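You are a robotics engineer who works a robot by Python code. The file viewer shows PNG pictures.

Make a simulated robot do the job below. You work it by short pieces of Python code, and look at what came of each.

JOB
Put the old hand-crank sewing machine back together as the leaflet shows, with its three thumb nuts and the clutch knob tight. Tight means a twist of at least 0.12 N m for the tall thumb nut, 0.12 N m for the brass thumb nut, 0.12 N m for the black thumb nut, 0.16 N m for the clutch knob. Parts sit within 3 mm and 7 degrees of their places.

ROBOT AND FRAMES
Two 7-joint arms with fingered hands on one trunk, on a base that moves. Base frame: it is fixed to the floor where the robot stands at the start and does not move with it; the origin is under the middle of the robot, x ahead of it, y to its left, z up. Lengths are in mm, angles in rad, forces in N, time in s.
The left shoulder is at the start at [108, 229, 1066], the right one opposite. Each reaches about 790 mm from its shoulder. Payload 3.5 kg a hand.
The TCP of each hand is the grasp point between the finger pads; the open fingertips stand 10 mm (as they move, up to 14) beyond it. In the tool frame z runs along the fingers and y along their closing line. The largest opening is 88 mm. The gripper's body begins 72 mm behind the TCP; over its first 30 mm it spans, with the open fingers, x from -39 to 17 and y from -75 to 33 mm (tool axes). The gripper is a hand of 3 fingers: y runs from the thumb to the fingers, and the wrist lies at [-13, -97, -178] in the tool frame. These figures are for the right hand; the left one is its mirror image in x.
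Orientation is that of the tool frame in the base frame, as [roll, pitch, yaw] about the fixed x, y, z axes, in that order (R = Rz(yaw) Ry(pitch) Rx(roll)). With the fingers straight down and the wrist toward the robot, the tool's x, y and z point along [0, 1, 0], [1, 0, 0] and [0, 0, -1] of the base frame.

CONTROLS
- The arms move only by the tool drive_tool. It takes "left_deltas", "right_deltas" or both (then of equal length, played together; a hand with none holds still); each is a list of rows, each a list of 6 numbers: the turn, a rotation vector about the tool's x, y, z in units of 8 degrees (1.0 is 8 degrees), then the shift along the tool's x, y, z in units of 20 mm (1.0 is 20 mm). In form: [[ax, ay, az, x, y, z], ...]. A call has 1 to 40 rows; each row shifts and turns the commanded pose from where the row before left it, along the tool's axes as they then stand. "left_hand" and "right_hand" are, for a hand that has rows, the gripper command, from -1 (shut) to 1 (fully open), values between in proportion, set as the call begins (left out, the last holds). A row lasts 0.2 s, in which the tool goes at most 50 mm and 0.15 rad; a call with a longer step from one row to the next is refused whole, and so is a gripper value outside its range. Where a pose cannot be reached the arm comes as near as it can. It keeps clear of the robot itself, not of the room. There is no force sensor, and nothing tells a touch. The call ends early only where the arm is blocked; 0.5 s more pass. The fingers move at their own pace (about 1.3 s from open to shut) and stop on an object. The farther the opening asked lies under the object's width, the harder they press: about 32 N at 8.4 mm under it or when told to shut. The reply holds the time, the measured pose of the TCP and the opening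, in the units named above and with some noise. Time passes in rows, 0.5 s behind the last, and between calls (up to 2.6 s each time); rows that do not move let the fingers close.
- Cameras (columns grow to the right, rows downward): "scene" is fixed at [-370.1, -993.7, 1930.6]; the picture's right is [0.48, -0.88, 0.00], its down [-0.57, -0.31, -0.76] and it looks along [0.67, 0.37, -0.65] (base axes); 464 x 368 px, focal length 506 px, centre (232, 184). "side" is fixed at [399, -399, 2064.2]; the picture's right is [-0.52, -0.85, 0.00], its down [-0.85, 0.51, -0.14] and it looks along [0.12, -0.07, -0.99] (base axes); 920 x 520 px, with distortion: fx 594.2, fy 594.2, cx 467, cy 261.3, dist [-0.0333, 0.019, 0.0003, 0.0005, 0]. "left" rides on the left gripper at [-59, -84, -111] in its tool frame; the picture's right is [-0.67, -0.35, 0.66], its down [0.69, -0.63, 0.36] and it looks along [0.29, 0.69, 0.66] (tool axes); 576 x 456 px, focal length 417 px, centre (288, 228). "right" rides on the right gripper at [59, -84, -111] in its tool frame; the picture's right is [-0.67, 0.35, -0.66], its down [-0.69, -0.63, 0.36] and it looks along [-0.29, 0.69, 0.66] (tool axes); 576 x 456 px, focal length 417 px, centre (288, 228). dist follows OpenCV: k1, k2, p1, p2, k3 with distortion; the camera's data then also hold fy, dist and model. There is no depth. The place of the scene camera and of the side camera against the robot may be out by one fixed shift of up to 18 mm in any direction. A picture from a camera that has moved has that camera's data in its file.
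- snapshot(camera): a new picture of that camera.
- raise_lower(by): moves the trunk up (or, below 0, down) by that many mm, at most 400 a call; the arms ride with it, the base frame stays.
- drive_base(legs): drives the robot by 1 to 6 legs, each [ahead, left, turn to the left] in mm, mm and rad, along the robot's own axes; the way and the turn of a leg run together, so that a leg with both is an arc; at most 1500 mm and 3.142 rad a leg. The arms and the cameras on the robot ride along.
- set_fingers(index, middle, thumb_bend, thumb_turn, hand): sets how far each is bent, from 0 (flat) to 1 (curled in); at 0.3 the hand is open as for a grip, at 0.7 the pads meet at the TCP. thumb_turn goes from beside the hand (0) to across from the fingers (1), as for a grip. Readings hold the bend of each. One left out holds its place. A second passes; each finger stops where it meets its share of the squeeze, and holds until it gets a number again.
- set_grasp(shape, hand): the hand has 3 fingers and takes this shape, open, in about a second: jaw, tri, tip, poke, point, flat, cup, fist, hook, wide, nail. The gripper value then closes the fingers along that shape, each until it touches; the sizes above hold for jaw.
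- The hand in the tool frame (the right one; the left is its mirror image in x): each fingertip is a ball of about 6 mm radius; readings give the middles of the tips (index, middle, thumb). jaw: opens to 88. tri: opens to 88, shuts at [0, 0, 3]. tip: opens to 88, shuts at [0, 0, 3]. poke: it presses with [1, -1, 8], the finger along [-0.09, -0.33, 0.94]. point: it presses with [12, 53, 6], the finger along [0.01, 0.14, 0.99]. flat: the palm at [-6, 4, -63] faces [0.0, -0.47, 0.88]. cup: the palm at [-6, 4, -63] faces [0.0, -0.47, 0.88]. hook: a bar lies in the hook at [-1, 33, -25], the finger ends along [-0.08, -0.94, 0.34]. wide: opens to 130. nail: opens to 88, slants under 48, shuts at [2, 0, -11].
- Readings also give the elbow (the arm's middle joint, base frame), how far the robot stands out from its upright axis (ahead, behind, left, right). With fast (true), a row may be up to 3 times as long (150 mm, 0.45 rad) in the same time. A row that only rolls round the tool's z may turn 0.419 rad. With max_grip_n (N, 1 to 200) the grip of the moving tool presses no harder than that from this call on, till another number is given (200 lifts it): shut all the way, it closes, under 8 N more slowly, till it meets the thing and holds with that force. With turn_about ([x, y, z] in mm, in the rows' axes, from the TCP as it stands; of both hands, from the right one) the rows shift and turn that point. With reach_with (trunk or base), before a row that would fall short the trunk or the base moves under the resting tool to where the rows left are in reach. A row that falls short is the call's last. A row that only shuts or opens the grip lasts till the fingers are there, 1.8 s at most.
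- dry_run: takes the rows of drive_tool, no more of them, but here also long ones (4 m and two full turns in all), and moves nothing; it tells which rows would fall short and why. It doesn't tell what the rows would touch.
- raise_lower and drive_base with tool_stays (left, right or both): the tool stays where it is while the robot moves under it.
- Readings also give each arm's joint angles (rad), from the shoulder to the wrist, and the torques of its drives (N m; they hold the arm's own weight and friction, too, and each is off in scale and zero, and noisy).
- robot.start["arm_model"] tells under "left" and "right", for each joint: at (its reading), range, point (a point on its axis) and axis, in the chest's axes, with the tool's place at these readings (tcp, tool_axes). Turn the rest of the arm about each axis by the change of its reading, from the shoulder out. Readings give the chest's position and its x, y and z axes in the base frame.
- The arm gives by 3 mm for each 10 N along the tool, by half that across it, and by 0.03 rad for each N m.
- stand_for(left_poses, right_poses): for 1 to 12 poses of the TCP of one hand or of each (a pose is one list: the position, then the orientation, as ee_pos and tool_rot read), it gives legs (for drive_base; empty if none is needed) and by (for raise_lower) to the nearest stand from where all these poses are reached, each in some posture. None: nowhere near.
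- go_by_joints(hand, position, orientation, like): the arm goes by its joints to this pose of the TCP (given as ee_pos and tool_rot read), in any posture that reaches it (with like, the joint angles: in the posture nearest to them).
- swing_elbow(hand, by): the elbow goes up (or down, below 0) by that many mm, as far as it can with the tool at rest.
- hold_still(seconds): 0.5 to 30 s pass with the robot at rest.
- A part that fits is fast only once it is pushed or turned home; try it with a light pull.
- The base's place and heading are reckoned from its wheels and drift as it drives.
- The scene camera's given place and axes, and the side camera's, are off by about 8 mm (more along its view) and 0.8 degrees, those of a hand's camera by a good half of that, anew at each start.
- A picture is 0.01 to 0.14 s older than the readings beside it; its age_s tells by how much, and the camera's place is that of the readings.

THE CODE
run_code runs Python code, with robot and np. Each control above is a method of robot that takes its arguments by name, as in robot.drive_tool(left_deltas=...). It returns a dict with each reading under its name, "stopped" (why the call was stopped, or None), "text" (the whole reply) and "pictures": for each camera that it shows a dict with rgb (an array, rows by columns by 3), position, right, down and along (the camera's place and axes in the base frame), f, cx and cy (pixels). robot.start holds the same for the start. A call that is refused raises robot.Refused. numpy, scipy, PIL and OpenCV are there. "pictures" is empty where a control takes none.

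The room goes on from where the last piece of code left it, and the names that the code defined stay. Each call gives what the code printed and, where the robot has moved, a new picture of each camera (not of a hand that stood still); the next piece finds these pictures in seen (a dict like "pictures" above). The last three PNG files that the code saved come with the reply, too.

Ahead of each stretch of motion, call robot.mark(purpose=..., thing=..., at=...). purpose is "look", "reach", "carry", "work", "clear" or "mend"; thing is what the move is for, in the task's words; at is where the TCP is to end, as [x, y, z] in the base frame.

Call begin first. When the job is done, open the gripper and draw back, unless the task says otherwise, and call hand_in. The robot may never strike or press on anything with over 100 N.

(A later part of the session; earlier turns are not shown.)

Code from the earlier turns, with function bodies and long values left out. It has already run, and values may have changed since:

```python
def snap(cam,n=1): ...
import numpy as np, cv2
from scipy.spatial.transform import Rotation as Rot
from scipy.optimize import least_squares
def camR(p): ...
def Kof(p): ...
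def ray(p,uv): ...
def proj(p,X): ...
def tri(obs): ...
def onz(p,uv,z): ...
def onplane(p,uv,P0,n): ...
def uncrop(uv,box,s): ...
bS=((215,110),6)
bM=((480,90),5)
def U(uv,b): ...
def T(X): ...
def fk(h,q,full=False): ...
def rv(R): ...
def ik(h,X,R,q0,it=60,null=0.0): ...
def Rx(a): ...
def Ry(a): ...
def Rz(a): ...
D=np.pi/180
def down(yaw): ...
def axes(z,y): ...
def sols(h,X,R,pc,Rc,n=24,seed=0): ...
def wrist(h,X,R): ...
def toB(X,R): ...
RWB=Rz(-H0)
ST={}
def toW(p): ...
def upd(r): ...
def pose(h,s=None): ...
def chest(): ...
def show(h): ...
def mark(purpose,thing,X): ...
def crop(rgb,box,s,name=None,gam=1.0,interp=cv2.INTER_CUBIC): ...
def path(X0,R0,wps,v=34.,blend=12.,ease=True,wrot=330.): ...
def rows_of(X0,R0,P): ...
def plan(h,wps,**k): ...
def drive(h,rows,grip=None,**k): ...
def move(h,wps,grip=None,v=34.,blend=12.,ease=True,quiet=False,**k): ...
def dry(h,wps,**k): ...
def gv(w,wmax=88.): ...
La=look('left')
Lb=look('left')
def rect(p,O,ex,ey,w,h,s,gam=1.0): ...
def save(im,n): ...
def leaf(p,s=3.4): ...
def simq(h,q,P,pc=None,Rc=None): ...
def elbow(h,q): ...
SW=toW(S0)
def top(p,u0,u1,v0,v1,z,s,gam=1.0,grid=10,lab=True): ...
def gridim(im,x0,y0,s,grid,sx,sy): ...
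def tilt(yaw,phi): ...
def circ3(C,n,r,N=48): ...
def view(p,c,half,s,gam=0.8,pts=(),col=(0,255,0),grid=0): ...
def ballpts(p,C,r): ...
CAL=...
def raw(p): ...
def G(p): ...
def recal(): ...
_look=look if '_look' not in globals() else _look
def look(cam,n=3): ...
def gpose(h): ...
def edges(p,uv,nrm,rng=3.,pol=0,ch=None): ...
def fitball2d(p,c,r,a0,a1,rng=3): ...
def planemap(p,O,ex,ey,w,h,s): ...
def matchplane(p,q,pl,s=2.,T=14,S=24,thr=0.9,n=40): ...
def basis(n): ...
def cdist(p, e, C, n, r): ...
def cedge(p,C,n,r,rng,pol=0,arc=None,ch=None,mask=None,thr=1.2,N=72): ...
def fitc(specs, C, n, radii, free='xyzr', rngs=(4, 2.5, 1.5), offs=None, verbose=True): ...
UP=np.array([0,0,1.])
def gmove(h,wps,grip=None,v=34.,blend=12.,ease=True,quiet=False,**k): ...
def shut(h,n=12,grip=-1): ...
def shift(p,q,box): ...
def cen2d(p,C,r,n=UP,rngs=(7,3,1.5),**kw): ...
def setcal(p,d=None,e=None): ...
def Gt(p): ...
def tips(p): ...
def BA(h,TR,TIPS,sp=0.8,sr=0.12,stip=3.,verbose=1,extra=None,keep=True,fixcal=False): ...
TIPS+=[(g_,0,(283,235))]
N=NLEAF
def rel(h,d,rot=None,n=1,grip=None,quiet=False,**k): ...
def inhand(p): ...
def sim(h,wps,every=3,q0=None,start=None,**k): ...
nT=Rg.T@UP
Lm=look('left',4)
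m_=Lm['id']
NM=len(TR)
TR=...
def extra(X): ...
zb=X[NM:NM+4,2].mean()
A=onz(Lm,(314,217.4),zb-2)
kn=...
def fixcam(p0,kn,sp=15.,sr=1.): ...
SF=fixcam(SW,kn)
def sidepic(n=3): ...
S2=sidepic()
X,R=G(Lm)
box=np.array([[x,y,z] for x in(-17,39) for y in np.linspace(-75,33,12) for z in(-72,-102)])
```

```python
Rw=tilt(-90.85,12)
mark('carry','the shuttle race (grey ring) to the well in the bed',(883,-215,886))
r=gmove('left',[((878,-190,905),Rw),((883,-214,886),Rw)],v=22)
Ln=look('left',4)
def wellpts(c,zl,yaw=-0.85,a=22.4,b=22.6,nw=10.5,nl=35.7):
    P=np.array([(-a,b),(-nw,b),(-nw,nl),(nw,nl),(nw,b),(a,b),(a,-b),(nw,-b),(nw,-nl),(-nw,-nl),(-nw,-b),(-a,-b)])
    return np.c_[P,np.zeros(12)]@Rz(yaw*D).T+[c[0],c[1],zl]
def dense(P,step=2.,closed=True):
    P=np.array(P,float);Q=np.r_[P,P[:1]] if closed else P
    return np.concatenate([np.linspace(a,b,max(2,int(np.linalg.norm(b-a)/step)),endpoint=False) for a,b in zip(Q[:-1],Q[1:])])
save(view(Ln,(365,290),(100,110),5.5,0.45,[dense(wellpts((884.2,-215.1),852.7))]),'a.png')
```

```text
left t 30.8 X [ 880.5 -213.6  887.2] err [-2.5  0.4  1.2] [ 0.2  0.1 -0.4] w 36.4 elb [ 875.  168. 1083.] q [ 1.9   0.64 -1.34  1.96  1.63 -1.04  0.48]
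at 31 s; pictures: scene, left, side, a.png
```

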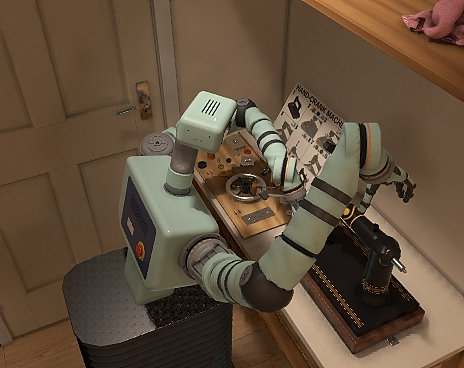

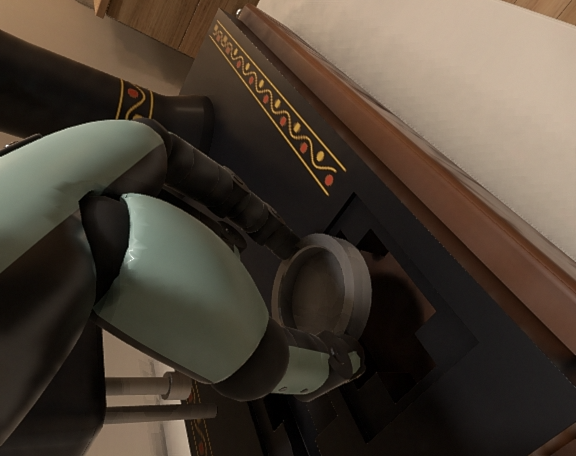

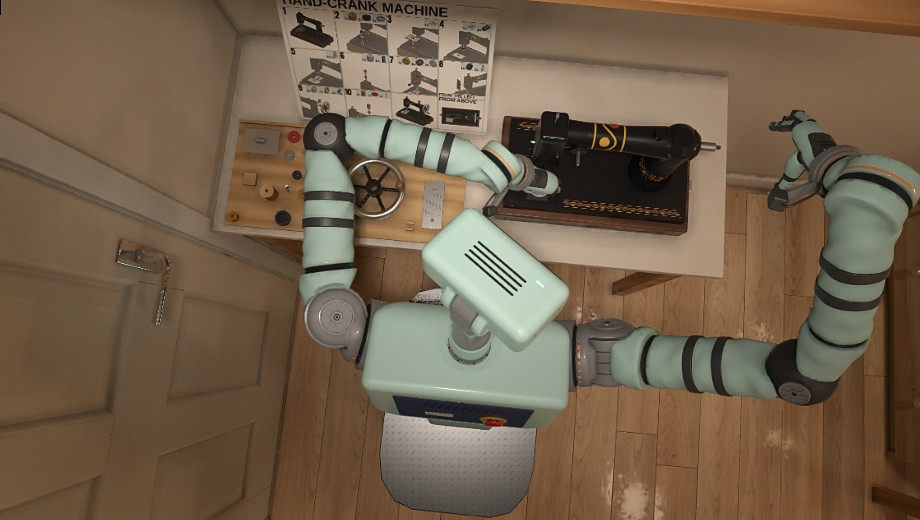

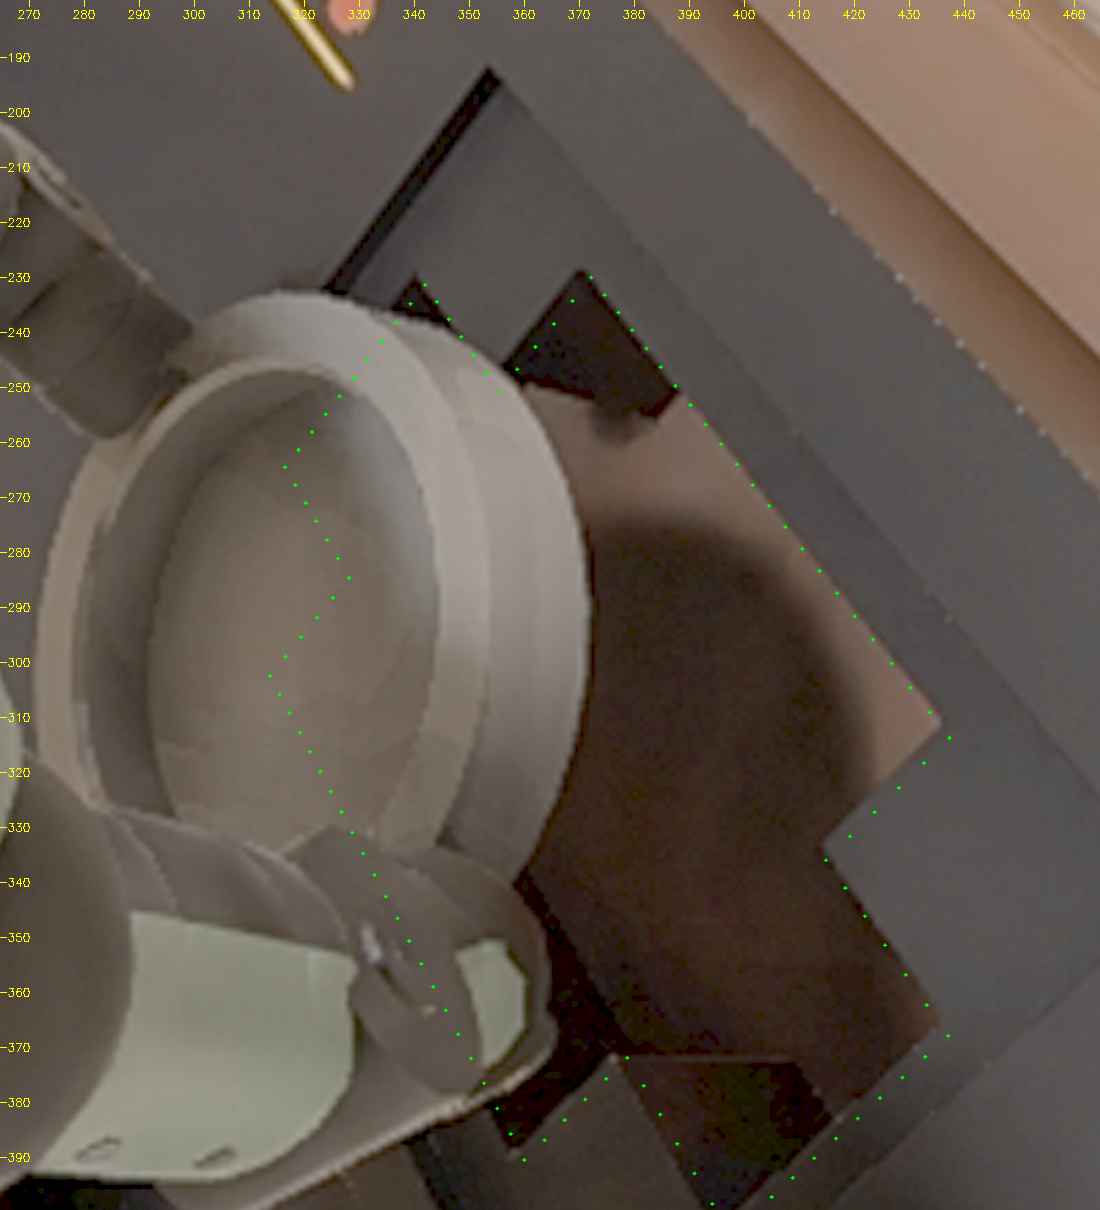

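```python
lib9=r'''
if 'CMD' not in globals(): CMD={}
def getcmd(h):
    A=[];B=[];F=np.array(ST[h+'_fingertips'])
    for d in([0,0,0.013],[40.01,0.02,0],[-40.02,0,0.03],[0.02,40.03,0],[0,-40.04,0.01],[0.03,0,40.01],[0,0.01,-40.03],[0.017,0.029,0]):
        r=robot.dry_run(**{h+'_deltas':[[0,0,0]+d]});k=[k for k in r if 'fingertips' in k][0]
        A+=list(F+20*np.array(d));B+=[RWB@np.array(b) for b in r[k]]
    A=np.array(A);B=np.array(B);R=Rot.align_vectors(B-B.mean(0),A-A.mean(0))[0].as_matrix();X=B.mean(0)-R@A.mean(0)
    return X,R,np.std(A@R.T+X-B)
def drive(h,rows,grip=None,**k):
    r=None
    for i in range(0,len(rows),40):
        a={h+'_deltas':rows[i:i+40]}
        if grip is not None and i==0: a[h+'_hand']=float(grip)
        r=upd(robot.drive_tool(**a,**k))
        X,R=CMD[h]
        for w in rows[i:i+40]:
            X=X+R@(20*np.array(w[3:],float));R=R@Rot.from_rotvec(np.array(w[:3],float)*8*D).as_matrix()
        CMD[h]=(X,Rot.from_matrix(R).as_matrix())
        if r.get('stopped') or np.linalg.norm(pose(h)[0]-X)>12:
            print('!! call ended short or far off:',r['text'][:300]);CMD[h]=getcmd(h)[:2];break
    return r
def report(h,tag=''):
    X,R=CMD[h];Xr,Rr=pose(h);Xg,Rg=gpose(h)
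    print(tag or h,'t',ST['clock'],'cmd',X.round(1),'rd',(Xr-X).round(1),'G',(Xg-X).round(1),'rot',((rv(Rr@R.T)+rv(Rg@R.T))/2/D).round(1),'w',ST[h+'_width'],'tq',ST[h+'_joint torques'])
def go(h,wps,grip=None,v=34.,blend=12.,ease=True,quiet=False,pre=0,post=0,**k):
    X0,R0=CMD[h];P=path(X0,R0,wps,v=v,blend=blend,ease=ease)
    r=drive(h,[[0]*6]*pre+rows_of(X0,R0,P)+[[0]*6]*post,grip,**k)
    if not quiet:
        report(h)
        if len(P)>5: print('     elb',(RWB@np.array(ST[h+'_elbow'])).round(),'q',np.array(ST[h+'_joint angles']))
    return r
def rel(h,d,rot=None,about=None,v=10.,**k):
    X,R=CMD[h];Rd=Rot.from_rotvec(np.zeros(3) if rot is None else np.array(rot,float)*D).as_matrix()
    a=X if about is None else np.array(about,float)
    return go(h,[(a+Rd@(X-a)+np.array(d,float),Rd@R)],v=v,**k)
def look(cam,n=3):
    p=_look(cam,n)
    if cam in CAL:
        setcal(p);p['cmd']=CMD.get(cam)
    return p
'''
open('lib9.py','w').write(lib9); exec(lib9)
for h in('left','right'):
    X,R,s=getcmd(h);CMD[h]=(X,R);print(s);report(h)
Ln['cmd']=CMD['left']
n_=Ln['id'];NB=len(TR)
def blob(p,c,r=5,col=(1,-1,0)):
    c=np.array(c,float)
    for it in range(3):
        x0,y0=np.round(c-r).astype(int);im=p['rgb'][y0:y0+2*r+1,x0:x0+2*r+1].astype(float)@np.array(col,float)
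        w=np.clip(im-(im.min()+0.45*(im.max()-im.min())),0,None);gx,gy=np.meshgrid(np.arange(2*r+1),np.arange(2*r+1));c=np.array([x0+(w*gx).sum()/w.sum(),y0+(w*gy).sum()/w.sum()])
    return c
pairs=[((342.7,140.5),(353.6,191.3)),((353.2,163.3),(370.3,228.2)),((390.6,207.7),(436,310.7)),((333.6,167.5),(340,229.5)),((389,239.4),(435.6,365.3)),((377.7,224.1),(414,333.4)),((364,186),(384,255.8)),((326.7,144.8),(329,195.7))]
TR+=[[(m_,a),(n_,b)] for a,b in pairs]
for a,b in[((327,133.5),(329,180.5)),((310,113),(304,147.5)),((295,94.5),(283,121)),((282,79),(266,99.5))]: TR.append([(m_,blob(Lm,a)),(n_,blob(Ln,b))])
def extra(X):
    b=X[[N+8,N+9,N+10,N+12],2];c=X[list(range(NM,NM+4))+[NB,NB+7,NB+8,NB+9,NB+10,NB+11],2];l=X[NB+1:NB+6,2]
    return np.r_[(b-b.mean())/0.2,(X[N,2]-X[N+13,2])/0.3,(X[N+2,2]-X[N+3,2])/0.7,(X[N+11,2]+2-X[N+2,2])/0.8,(c-c.mean())/0.5,(l-l.mean())/0.3,(X[N+11,2]-788.3)/0.8]
X,e=BA('left',TR,TIPS,verbose=2,extra=extra); print(X[NM:]);print(Gt(Ln)[0],CMD['left'][0])
```

```text
0.38609212518097186
left t 30.8 cmd [ 880.2 -213.2  886.7] rd [ 0.2 -1.2  1. ] G [ 0.3 -0.5  0.5] rot [ 0.2  0.1 -0.1] w 36.4 tq [11.1, 4.44, 7.44, -0.38, -0.06, 0.35, 0.0]
0.37531248781338417
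right t 30.8 cmd [ 837.1 -503.2 1269.4] rd [ 1.4 -0.6 -1.8] G [ 1.7 -2.4 -1.1] rot [-0.   0.1  0.1] w 87.4 tq [2.88, 8.62, 3.17, -1.91, -0.04, 0.28, 0.04]
cal [-2.57  5.06  3.66  0.21  0.17  0.  ] sd [0.6  0.59 0.78 0.13 0.12 0.1 ] rms px 0.19 pose corr rms [0.46 0.6  0.44 0.06 0.09 0.1 ]
tip res [[0.4, 1.2], [-0.2, -2.1], [-1.0, 0.5], [1.0, 1.7], [0.4, 0.7]]
{0: [0.33, 0.1, -0.27, 0.05, -0.05, 0.06], 2: [0.14, -0.07, 0.63, -0.1, -0.07, -0.01], 3: [-0.88, 0.08, -0.35, 0.06, 0.1, -0.03], 4: [0.15, -0.71, 0.47, -0.07, -0.02, 0.14], 6: [0.25, 0.93, 0.53, -0.0, 0.18, 0.15], 9: [-0.08, 0.44, -0.43, 0.07, -0.03, -0.1], 10: [-0.72, -0.83, -0.6, 0.06, -0.13, -0.21], 16: [0.65, -0.75, -0.12, -0.02, 0.02, 0.01], 19: [-0.05, 0.61, 0.29, -0.07, 0.03, -0.01]}
[[1035.62 -148.63  855.38]
 [1022.82 -171.08  856.03]
 [1012.82 -164.45  856.69]
 [1027.38 -164.82  856.25]
 [ 936.66 -111.44  779.7 ]
 [ 856.69 -257.73  854.31]
 [ 861.47 -237.15  854.13]
 [ 861.78 -192.18  853.87]
 [ 874.13 -252.44  852.17]
 [ 873.68 -179.08  854.27]
 [ 873.76 -192.43  853.35]
 [ 872.73 -237.54  834.38]
 [ 866.84 -268.14  855.33]
 [ 861.03 -272.17  857.75]
 [ 861.01 -304.09  857.1 ]
 [ 861.1  -336.98  856.18]
 [ 860.84 -368.43  856.14]]
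[ 881.05 -213.65  887.01] [ 880.22 -213.19  886.74]
at 31 s; pictures: scene, side
```

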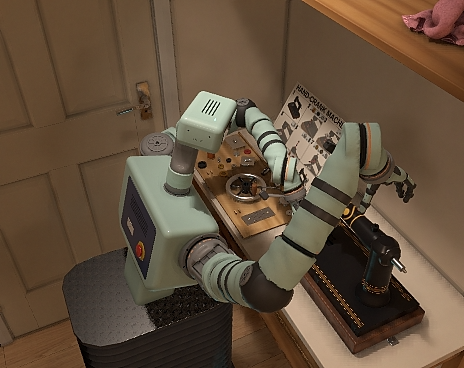

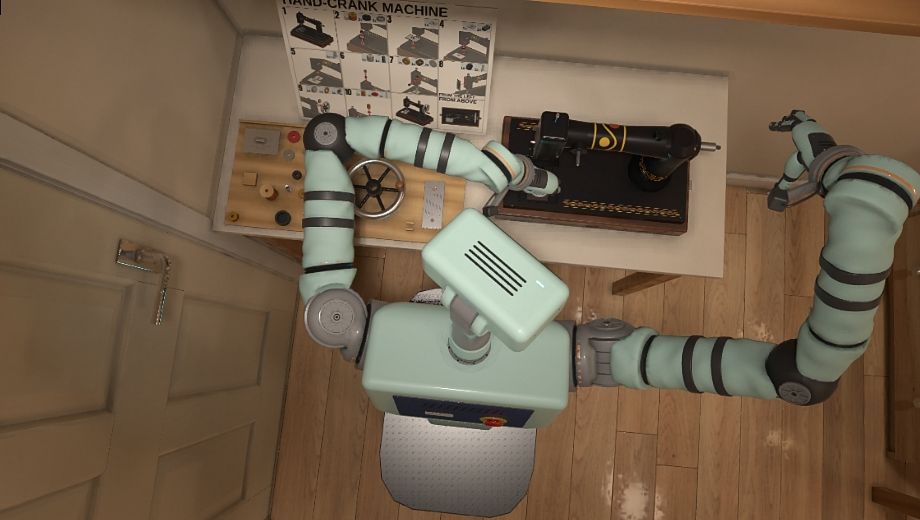

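```python
ZL=853.7;ZBED=855.8
for nm,uv in[('wFR',(370.3,228.2)),('wFL',(436,310.7)),('wBL',(358,389.3)),('inLB',(376.5,371)),('inLF',(414,333.4)),('nLF',(435.6,365.3)),('nRF',(340,229.5))]: print(nm,onz(Ln,uv,ZL))
for nm,uv in[('wFR',(353.2,163.3)),('wFL',(390.6,207.7)),('wBR',(314,217.4))]: print('m',nm,onz(Lm,uv,ZL))
q=inhand(Ln);print(ST['left_fingertips'])
sp=[(q,0,dict(pol=0,arc=[(160,200),(265,290)])),(q,0,dict(pol=0,arc=(-50,20))),(q,1,dict(pol=1,arc=(160,20))),(q,2,dict(pol=-1,arc=(-60,30)))]
f=fitc(sp,(0.45,-0.2,0),nT,[21.7,16.8,21.7],offs=[0,-1,-7.5],free='xzron',rngs=(2,1.5,1.5))
f=fitc(sp,(0.45,-0.2,0),nT,[21.7,16.8,21.7],offs=[0,-1,-7.5],free='xzro',rngs=(2,1.5,1.5))
X,R=Gt(Ln);print('race top',X+R@f['C'],'n',(R@f['n']).round(3).tolist())
save(view(q,(320,290),(65,70),6,0.5,f['rings']),'a.png')
```

```text
wFR [ 861.61 -237.49  853.7 ]
wFL [ 861.84 -192.26  853.7 ]
wBL [ 907.11 -192.83  853.7 ]
inLB [ 895.4  -192.59  853.7 ]
inLF [ 873.62 -192.27  853.7 ]
nLF [ 874.02 -179.32  853.7 ]
nRF [ 873.33 -250.95  853.7 ]
m wFR [ 861.71 -237.69  853.7 ]
m wFL [ 861.86 -192.33  853.7 ]
m wBR [ 906.11 -237.85  853.7 ]
[[0.7, 25.8, 4.4], [6.8, -2.4, -48.7], [1.5, -25.3, 2.7]]
C [ 0.56 -0.2   0.47] n [0.211, 0.006, -0.977] r [21.84 17.05 21.84] o [ 0.   -0.79 -8.07] N [13, 11, 40, 14] med 0.1
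C [ 0.41 -0.2   0.35] n  r [21.66 16.89 21.66] o [ 0.   -0.81 -8.14] N [13, 11, 41, 14] med 0.1
race top [ 881.53 -213.46  886.76] n [0.002, -0.003, 1.0]
at 31 s; pictures: a.png
```

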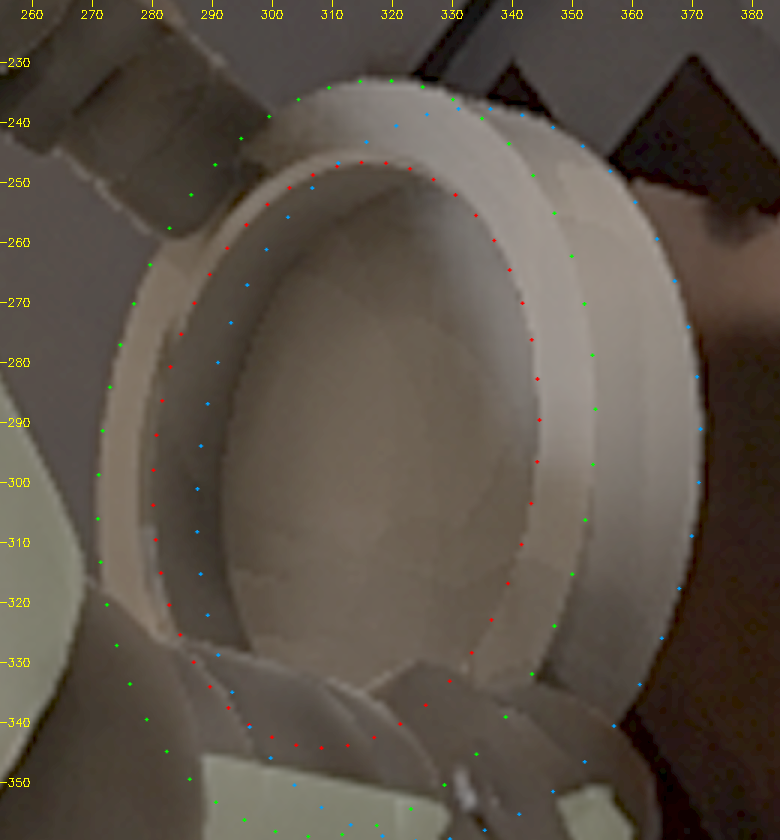

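```python
lib10=r'''
def handmask(p,extra=(),grow=5):
    h=p['cam'];m=np.zeros((456,576),np.uint8)
    P=np.array([(0,125),(150,110),(175,128),(255,175),(305,235),(300,300),(340,325),(372,345),(372,385),(310,410),(215,405),(90,325),(0,456)])
    cv2.fillPoly(m,[P],255)
    if h=='right': m=m[:,::-1].copy()
    F=tips(p)
    X,R=Gt(p)
    for f,back in((F[0],R@np.array([0,18,-30.])),(F[2],R@np.array([0,-8,-40.]))):
        pts=np.r_[ballpts(p,f,9),ballpts(p,f+back,13)];cv2.fillConvexPoly(m,cv2.convexHull(proj(p,pts).astype(np.int32)),255)
    for E in extra: cv2.fillConvexPoly(m,cv2.convexHull(proj(p,E).astype(np.int32)),255)
    m=cv2.dilate(m,np.ones((2*grow+1,)*2,np.uint8))
    def ok(uv):
        i=np.round(uv).astype(int);k=(i[:,0]>3)&(i[:,0]<572)&(i[:,1]>3)&(i[:,1]<452);i=np.clip(i,0,[575,455]);return k&(m[i[:,1],i[:,0]]==0)
    return ok
def segsnap(p,P,Tn,rng,pol,ok,thr=0.8):
    uv=proj(p,P);t=proj(p,P+0.3*Tn)-uv;t/=np.linalg.norm(t,axis=1)[:,None];n=np.c_[t[:,1],-t[:,0]]
    k=ok(uv)&((P-p['position'])@p['along']>30)
    if k.sum()<2: return np.zeros((0,2)),k&False
    e,w=edges(p,uv[k],n[k],rng,pol);g=w>thr;k[k]=g
    return e[g],k
def mkseg(p,A,B,ok,n=UP,rng=3,step=2.,name=''):
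    # learn a straight edge that lies in the plane through A with normal n
    A=np.array(A,float);B=np.array(B,float);Tn=(B-A)/np.linalg.norm(B-A);P=dense([A,B],step,False)[1:];best=None
    for pol in(1,-1):
        uv=proj(p,P);t=proj(p,P+0.3*Tn)-uv;t/=np.linalg.norm(t,axis=1)[:,None];k=ok(uv)
        if k.sum()<2: return None
        e,w=edges(p,uv[k],np.c_[t[:,1],-t[:,0]][k],rng,pol)
        if best is None or np.median(w)>best[0]: best=(np.median(w),pol,e[w>0.5*np.median(w)])
    Q=np.array([onplane(p,e,A,n) for e in best[2]]);N_=np.cross(n,Tn);s=(Q-A)@Tn;d=(Q-A)@N_
    f=least_squares(lambda x:np.r_[(x[0]+x[1]*(s-s.mean())-d)/0.1,x[1]/0.01],[np.median(d),0],loss='cauchy');a,b=f.x
    A2=A+N_*(a-b*s.mean());B2=B+N_*(a+b*(np.linalg.norm(B-A)-s.mean()))
    if name: print(name,A2.round(1),B2.round(1),'w %.1f'%best[0],'res %.2f'%(np.median(np.abs(f.fun))*0.1))
    return (A2,B2,best[1])
def locate(p,segs,ok,blobs=(),sp=1.0,sr=0.15,rngs=(6,3,1.5),verbose=True,pts=()):
    e0=np.zeros(6);sc=np.r_[[sp]*3,[sr]*3];x=np.zeros(6);p['e']=e0;setcal(p)
    for rng in rngs:
        O=[]
        for A,B,pol in segs:
            P=dense([A,B],2.,False)[1:];Tn=(B-A)/np.linalg.norm(B-A);e,k=segsnap(p,P,Tn,rng,pol,ok)
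            if len(e)>1: O.append((P[k],Tn,e))
        Bo=[(X,blob(p,proj(p,X),r=5,col=col)) for X,col in blobs if (X-p['position'])@p['along']>30 and all(ok(proj(p,X)[None]+o)[0] for o in([8,8],[-8,-8],[8,-8],[-8,8]))]+list(pts)
        def res(x):
            setcal(p,e=x*sc);o=[]
            for P,Tn,e in O:
                uv=proj(p,P);t=proj(p,P+0.3*Tn)-uv;t/=np.linalg.norm(t,axis=1)[:,None]
                o.append(((e-uv)[:,0]*t[:,1]-(e-uv)[:,1]*t[:,0])/0.3/np.sqrt(max(1,len(e)/5)))
            o+=[(proj(p,X)-uv)/0.4 for X,uv in Bo]
            o=np.concatenate(o);return np.r_[np.sign(o)*np.sqrt(np.log1p(o*o)),x]
        f=least_squares(res,x);x=f.x;p['e']=x*sc;setcal(p)
    if verbose:
        print('locate: segs',len(O),'blobs',len(Bo),'med',np.median(np.abs(f.fun[:-6])).round(2),'e',p['e'],'Gt',Gt(p)[0].round(2),'Gt-cmd',(Gt(p)[0]-p['cmd'][0]).round(2) if p.get('cmd') else '')
    return p
def segpts(segs): return np.concatenate([dense([a,b],2.5,False) for a,b,_ in segs])
'''
open('lib10.py','w').write(lib10); exec(lib10)
raceT=f
def held(p,f):
    X,R=Gt(p);return X+np.concatenate(f['rings'])@R.T
ok=handmask(Ln,[held(Ln,raceT)]);okm=handmask(Lm,[held(Lm,raceT)])
BED=[]
for nm,p,o,A,B in[('bed front',Ln,ok,(844.6,-175,ZBED),(842,-380,ZBED)),('rec R',Ln,ok,(857,-256.2,ZBED),(912,-256.5,ZBED)),('rec F',Ln,ok,(856.6,-177,ZBED),(856.3,-255,ZBED)),('rec L',Ln,ok,(857,-175,ZBED),(912,-175.3,ZBED)),
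  ('well F',Ln,ok,(861.8,-193,ZL),(861.6,-237,ZL)),('well RF',Ln,ok,(862,-237.5,ZL),(873,-237.6,ZL)),('well LF',Ln,ok,(862,-192.2,ZL),(873,-192.3,ZL)),('notch LF',Ln,ok,(873.8,-180,ZL),(873.7,-192,ZL)),('well LB',Ln,ok,(896,-192.6,ZL),(907,-192.8,ZL)),
  ('bed left',Lm,okm,(846,-146.5,ZBED),(900,-147,ZBED)),('rec B',Lm,okm,(912.5,-256,ZBED),(912.7,-230,ZBED))]:
    s=mkseg(p,A,B,o,name=nm,rng=2.5)
    if s: BED.append(s)
BLOB=[(onz(Ln,blob(Ln,b),ZBED),(1,-1,0)) for b in[(329,180.5),(304,147.5),(283,121),(266,99.5)]];print([b[0] for b in BLOB])
r=rel('left',(2.8,-1.6,-22.3),v=10)
Lo=look('left',4);ok=handmask(Lo,[held(Lo,raceT)]);locate(Lo,BED,ok,BLOB)
X,R=Gt(Lo);print('race top',X+R@raceT['C'])
save(view(Lo,(350,280),(90,100),5.5,0.45,[segpts(BED),held(Lo,raceT),dense(wellpts((884.3,-215.1),ZL,-0.5,22.6,22.6))]),'a.png')
```

```text
bed front [ 844.4 -175.   855.8] [ 842.5 -380.   855.8] w 7.5 res 0.03
rec R [ 857.  -256.4  855.8] [ 912.  -257.1  855.8] w 14.9 res 0.01
rec F [ 856.3 -177.   855.8] [ 855.8 -255.   855.8] w 3.6 res 0.03
rec L [ 857.  -174.6  855.8] [ 912.  -175.5  855.8] w 3.8 res 0.06
well F [ 861.9 -193.   853.7] [ 861.5 -237.   853.7] w 9.7 res 0.01
well RF [ 862.  -237.9  853.7] [ 873.  -238.   853.7] w 13.1 res 0.02
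well LF [ 862.  -192.3  853.7] [ 873.  -192.4  853.7] w 4.7 res 0.02
notch LF [ 873.7 -180.   853.7] [ 873.6 -192.   853.7] w 10.3 res 0.04
bed left [ 846.  -146.1  855.8] [ 900.  -146.7  855.8] w 5.9 res 0.04
rec B [ 913.1 -256.   855.8] [ 913.2 -230.   855.8] w 17.4 res 0.01
[array([ 861.81, -274.38,  855.8 ]), array([ 861.53, -305.88,  855.8 ]), array([ 861.25, -337.57,  855.8 ]), array([ 860.98, -369.11,  855.8 ])]
left t 32.2 cmd [ 883.  -214.8  864.4] rd [ 0.1 -1.3  0.4] G [-1.6 -0.1 -1.1] rot [ 0.3  0.1 -0.1] w 36.4 tq [11.25, 3.62, 7.32, -0.14, -0.15, 0.31, -0.02]
locate: segs 6 blobs 4 med 0.25 e [-1.72  0.85 -1.44  0.03  0.08 -0.03] Gt [ 882.5  -213.97  865.5 ] Gt-cmd [-0.52  0.82  1.06]
race top [ 882.97 -213.78  865.25]
at 32 s; pictures: scene, left, side, a.png
```

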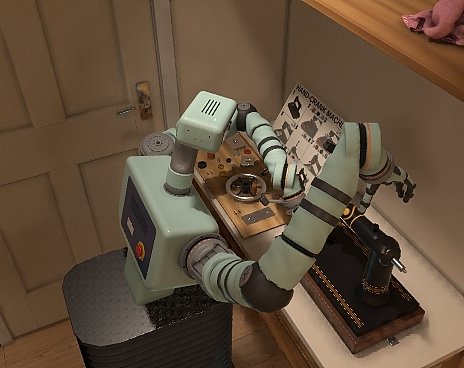

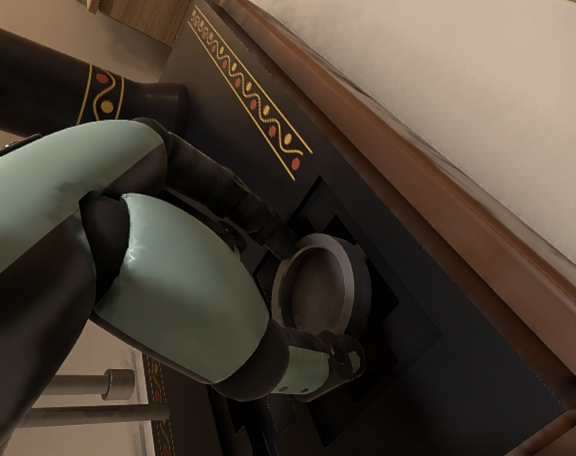

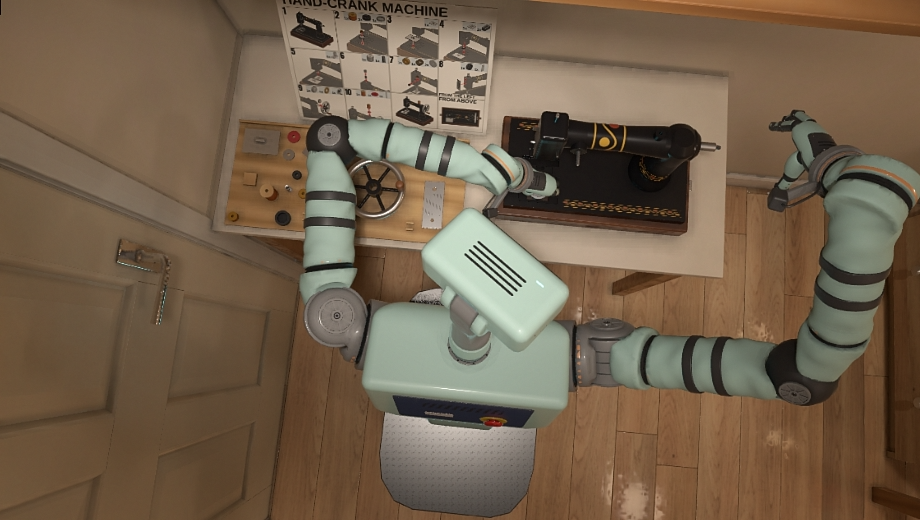

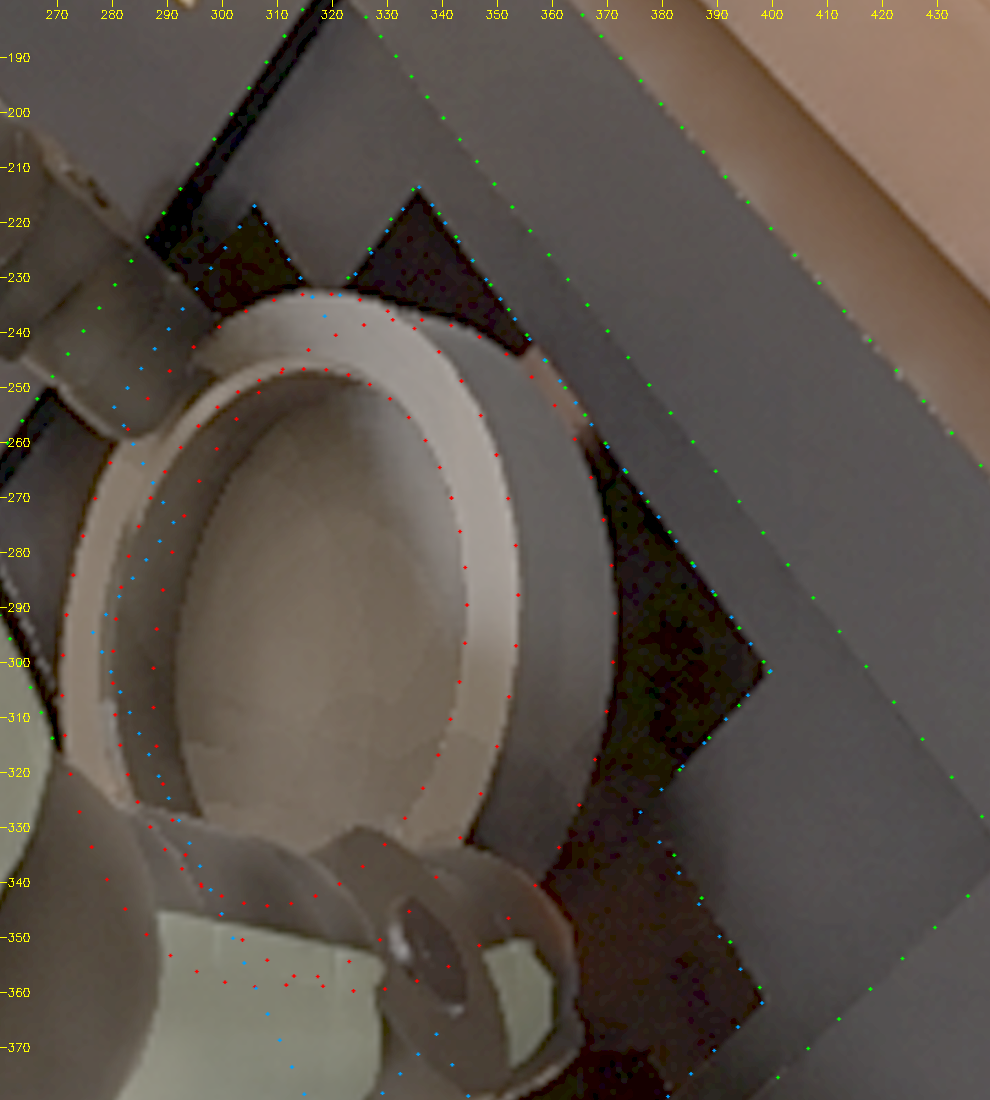

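```python
for sp_,sr_ in((1,0.15),(5,1),(5,0.05)):
    locate(Lo,BED,ok,BLOB,sp=sp_,sr=sr_);print('   rot vs cmd',rv(Gt(Lo)[1]@Lo['cmd'][1].T)/D)
eN=Ln['e'].copy();okn=handmask(Ln,[held(Ln,raceT)]);print('Ln',Gt(Ln)[0]-Ln['cmd'][0],rv(Gt(Ln)[1]@Ln['cmd'][1].T)/D)
locate(Ln,BED,okn,BLOB,sp=5,sr=1);print('   rot vs cmd',rv(Gt(Ln)[1]@Ln['cmd'][1].T)/D);Ln['e']=eN;setcal(Ln)
eM=Lm['e'].copy();print(Gt(Lm)[0]);locate(Lm,BED,okm,BLOB,sp=5,sr=1);Lm['e']=eM;setcal(Lm)
print(np.array(Ln['st']['left_joint angles']).round(3).tolist(),np.array(Lo['st']['left_joint angles']).round(3).tolist(),Ln['st']['chest position'],Lo['st']['chest position'])
```

```text
locate: segs 6 blobs 4 med 0.25 e [-1.72  0.85 -1.44  0.03  0.08 -0.03] Gt [ 882.5  -213.97  865.5 ] Gt-cmd [-0.52  0.82  1.06]
   rot vs cmd [ 0.33 -0.   -0.12]
locate: segs 7 blobs 4 med 0.23 e [-3.45  2.57 -0.03 -0.56 -0.65  1.04] Gt [ 882.92 -214.82  864.18] Gt-cmd [-0.1  -0.03 -0.26]
   rot vs cmd [ 0.15  1.4  -0.11]
locate: segs 6 blobs 4 med 0.24 e [-1.92  0.91 -1.48  0.01  0.01  0.01] Gt [ 882.48 -213.95  865.53] Gt-cmd [-0.54  0.84  1.09]
   rot vs cmd [ 0.36  0.07 -0.13]
Ln [ 0.83 -0.46  0.27] [ 0.22  0.07 -0.15]
locate: segs 8 blobs 4 med 0.1 e [-0.11  0.57  0.25 -0.06  0.01 -0.01] Gt [ 881.03 -213.63  887.05] Gt-cmd [ 0.81 -0.45  0.31]
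   rot vs cmd [ 0.24  0.07 -0.15]
[ 877.35 -131.68  931.7 ]
locate: segs 10 blobs 4 med 0.32 e [-1.64 -1.54 -1.28  0.13 -0.43 -0.41] Gt [ 877.24 -131.47  933.56] Gt-cmd 
[1.901, 0.639, -1.34, 1.955, 1.628, -1.042, 0.478] [1.857, 0.621, -1.361, 1.948, 1.562, -1.023, 0.482] [356.9, -379.8, 1038.8] [356.9, -379.7, 1038.8]
at 32 s; pictures: none, as the robot has not moved
```

```python
locate(Lo,BED,ok,BLOB,verbose=False)
r=go('left',[(CMD['left'][0]+[0.6,-0.6,-1.5],None),(CMD['left'][0]+[0.6,-0.6,-6.5],None)],v=3,blend=0,max_grip_n=14)
Lp=look('left',4);ok=handmask(Lp,[held(Lp,raceT)]);locate(Lp,BED,ok,BLOB)
X,R=Gt(Lp);print('race top',X+R@raceT['C'])
save(view(Lp,(330,290),(80,90),5.5,0.45,[held(Lp,raceT)[::2],dense(wellpts((884.3,-215.1),ZL,-0.5,22.6,22.6))]),'a.png')
```

```text
left t 33.2 cmd [ 883.6 -215.4  857.9] rd [ 2.  -1.6  0.6] G [-0.6  0.  -0.7] rot [ 0.2  0.1 -0.1] w 36.4 tq [11.61, 3.43, 7.36, -0.02, -0.13, 0.28, 0.03]
locate: segs 6 blobs 4 med 0.27 e [-1.54  1.1  -0.52  0.05 -0.01 -0.12] Gt [ 884.56 -214.78  858.52] Gt-cmd [0.94 0.61 0.58]
race top [ 885.04 -214.59  858.27]
at 33 s; pictures: scene, left, side, a.png
```

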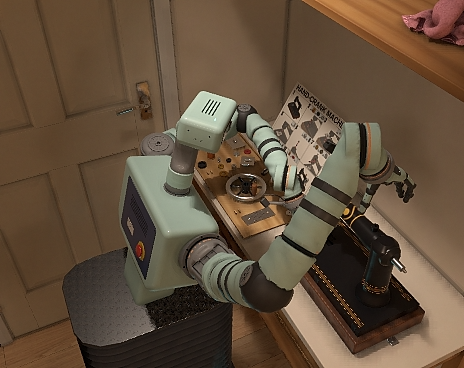

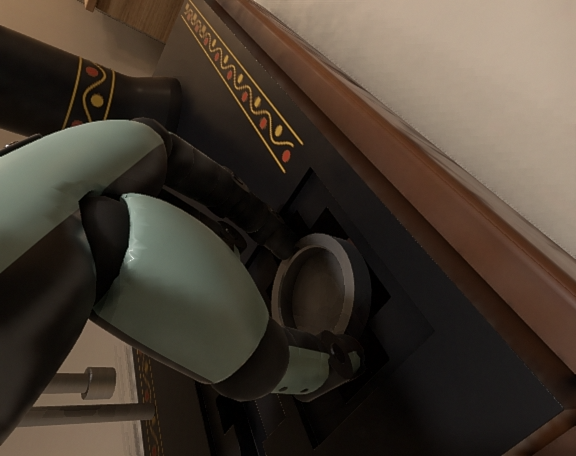

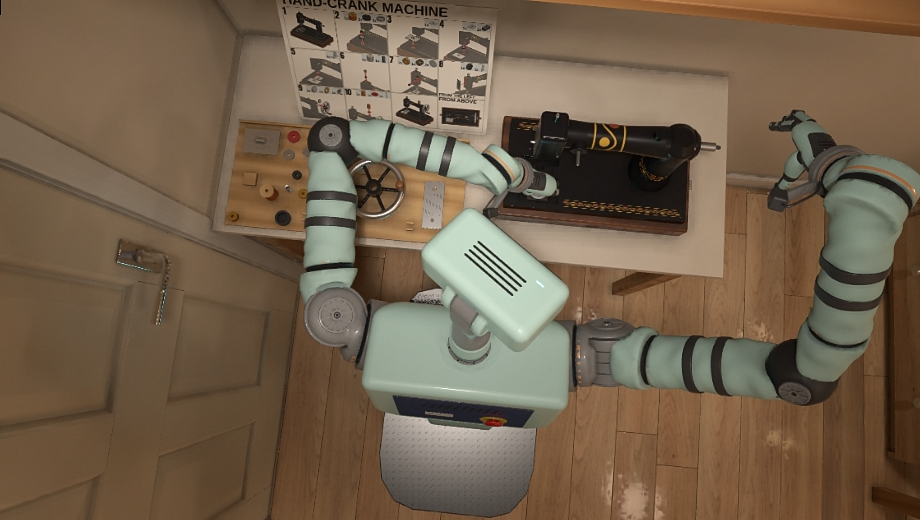

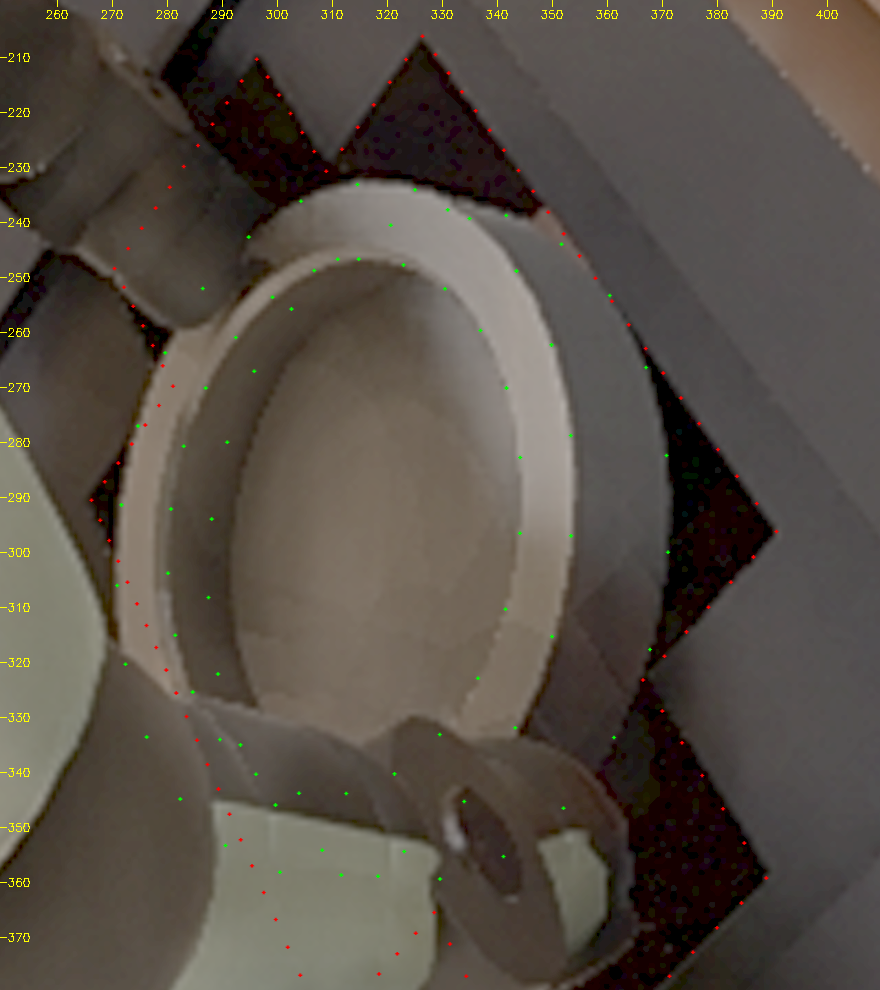

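```python
r=rel('left',(-0.4,-0.2,-7),v=3.5)
Lq=look('left',4);ok=handmask(Lq,[held(Lq,raceT)]);locate(Lq,BED,ok,BLOB)
X,R=Gt(Lq);print('race top',X+R@raceT['C'],ST['left_fingertips'])
save(view(Lq,(325,290),(80,90),5,0.45,[held(Lq,raceT)[::2],dense(wellpts((884.3,-215.1),ZL,-0.5,22.6,22.6))]),'a.png')
```

```text
left t 34.6 cmd [ 883.2 -215.6  850.9] rd [ 0.  -0.3  0.1] G [ 0.4  0.7 -0.5] rot [ 0.3  0.2 -0. ] w 36.4 tq [11.33, 3.59, 7.12, 0.0, -0.16, 0.31, 0.03]
locate: segs 5 blobs 4 med 0.3 e [-0.58  0.34 -1.01 -0.04  0.04 -0.04] Gt [ 883.74 -214.26  851.5 ] Gt-cmd [0.52 1.33 0.56]
race top [ 884.22 -214.07  851.24] [[0.7, 25.8, 4.4], [6.8, -2.4, -48.7], [1.5, -25.3, 2.7]]
at 35 s; pictures: scene, left, side, a.png
```

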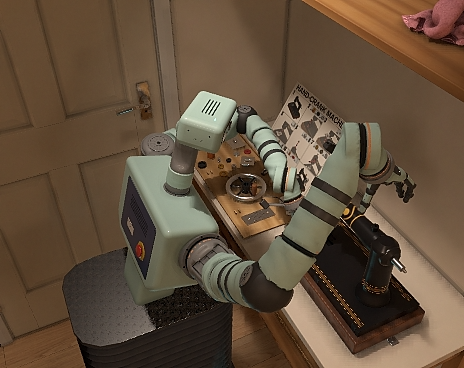

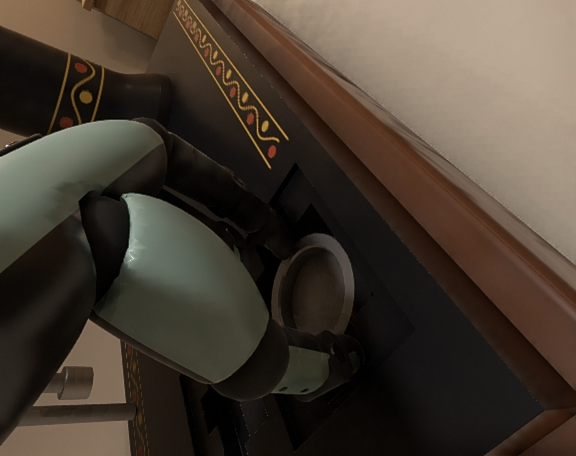

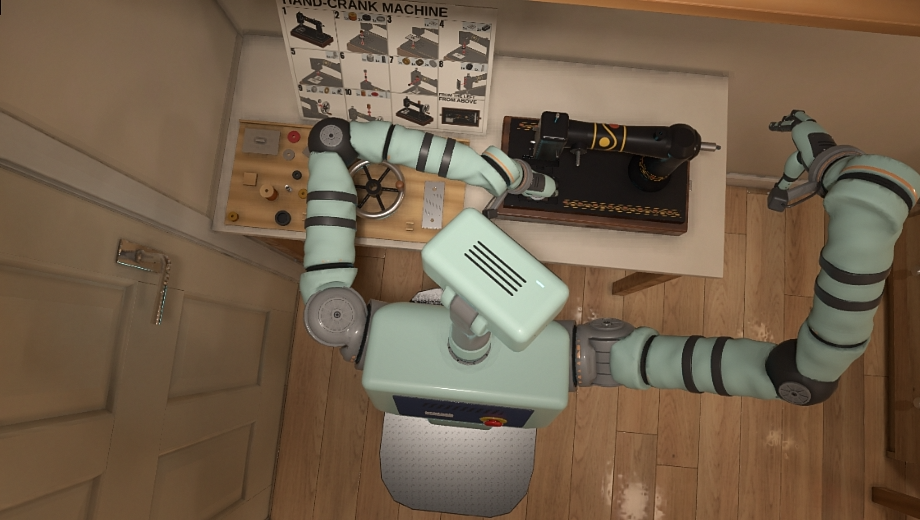

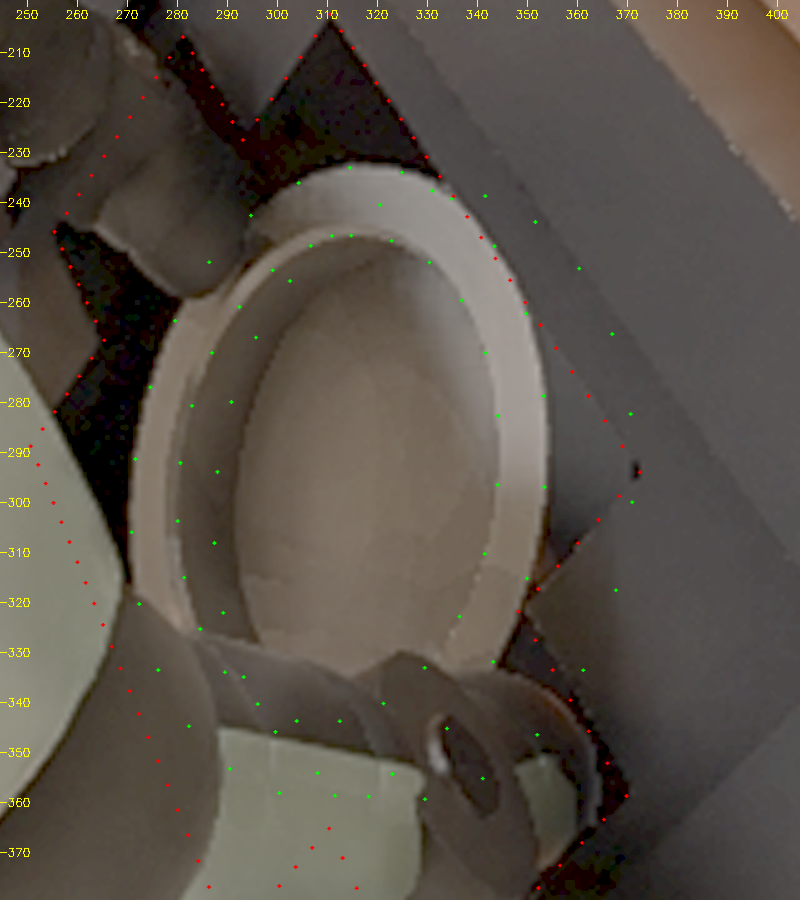

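```python
r=rel('left',(0.3,0,-4),v=2.5)
print(ST['left_fingertips'])
Lr=look('left',3);ok=handmask(Lr,[held(Lr,raceT)]);locate(Lr,BED,ok,BLOB)
save(view(Lr,(315,290),(80,90),4,0.45,[held(Lr,raceT)[::2],dense(wellpts((884.3,-215.1),ZL,-0.5,22.6,22.6))]),'a.png')
```

```text
left t 35.5 cmd [ 883.5 -215.6  846.9] rd [ 0.  -0.7  2.2] G [-0.2  1.1  0.4] rot [ 0.2  0.1 -0.1] w 36.6 tq [10.95, 4.68, 6.45, 0.79, 0.16, 0.1, 0.06]
[[0.7, 25.8, 4.4], [6.8, -2.4, -48.7], [1.3, -24.4, 2.6]]
locate: segs 5 blobs 4 med 0.35 e [-1.14  0.55 -0.51  0.02 -0.05 -0.05] Gt [ 884.14 -214.13  848.35] Gt-cmd [0.61 1.45 1.41]
at 35 s; pictures: scene, left, side, a.png
```

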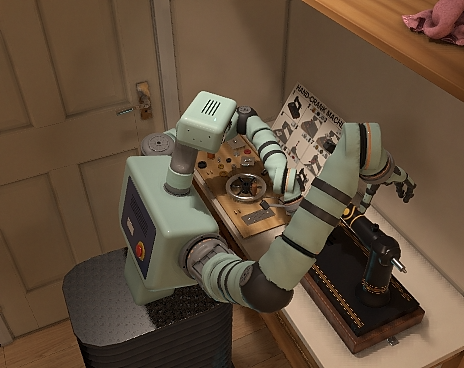

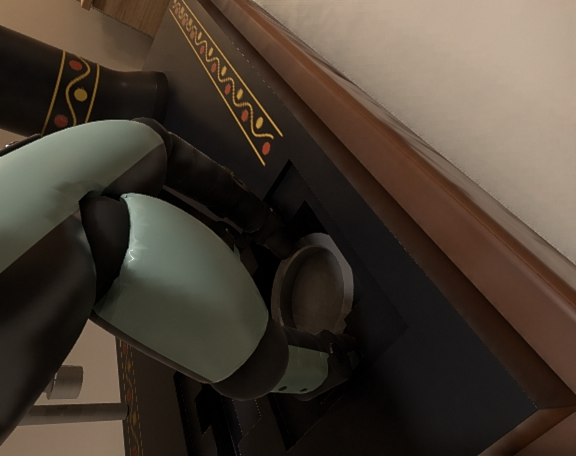

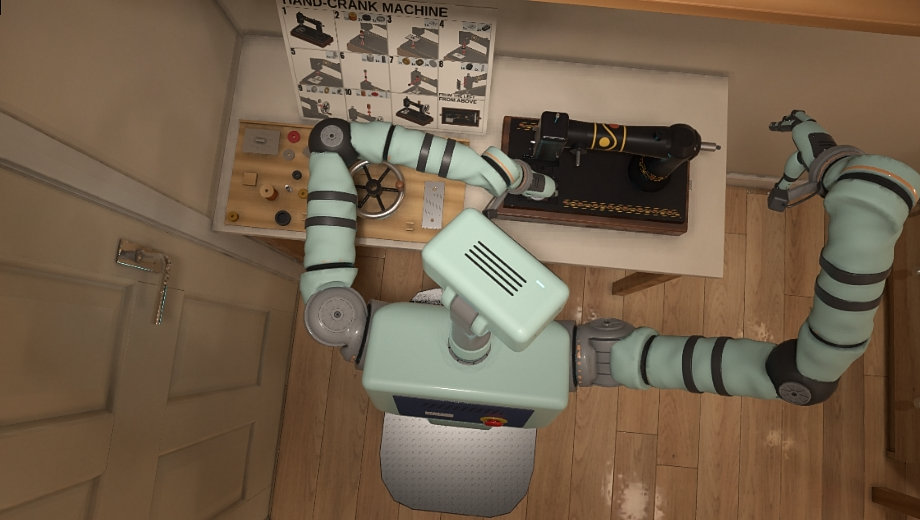

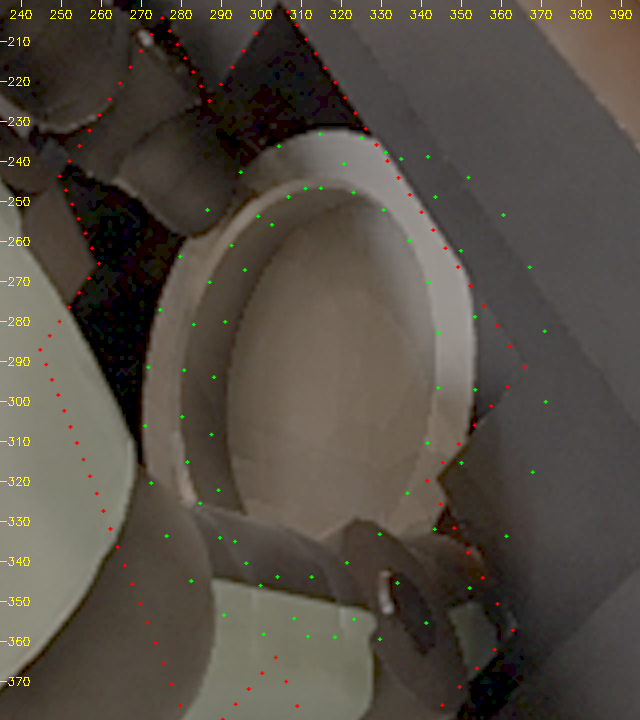

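```python
mark('clear','the shuttle race (grey ring)',(880,-213,885))
r=drive('left',[[0]*6]*2+rows_of(*CMD['left'],[(CMD['left'][0]+[0,0,z],CMD['left'][1]) for z in(1.5,3,4)]),gv(47));report('left');print(ST['left_fingertips'])
r=go('left',[(CMD['left'][0]+[-1,0,16],None),(CMD['left'][0]+[-6,6,38],None)],v=14)
Ls=look('left',4);ok=handmask(Ls);locate(Ls,BED,ok,BLOB)
save(view(Ls,(385,300),(80,90),5,0.45,[circ3((884.3,-215.1,843.8),UP,21.8),dense(wellpts((884.3,-215.1),ZL,-0.5,22.6,22.6))]),'a.png')
```

```text
left t 37.8 cmd [ 883.5 -215.6  850.9] rd [ 0.2 -2.3 -0.3] G [-1.  -1.6 -1.1] rot [ 0.2  0.1 -0.1] w 49.3 tq [10.6, 5.61, 4.94, 0.68, 0.41, -0.47, 0.03]
[[0.4, 28.3, 3.3], [6.8, -2.4, -48.7], [2.0, -26.8, 2.2]]
left t 39.2 cmd [ 877.5 -209.6  888.9] rd [-0.3  1.4 -0.1] G [-0.3  0.4 -1.6] rot [ 0.2  0.1 -0. ] w 46.0 tq [10.84, 4.37, 7.03, -0.07, -0.21, 0.28, 0.04]
locate: segs 8 blobs 4 med 0.18 e [-0.96  0.89 -1.42 -0.02  0.   -0.05] Gt [ 877.79 -208.06  888.78] Gt-cmd [ 0.27  1.53 -0.16]
at 39 s; pictures: scene, left, side, a.png
```

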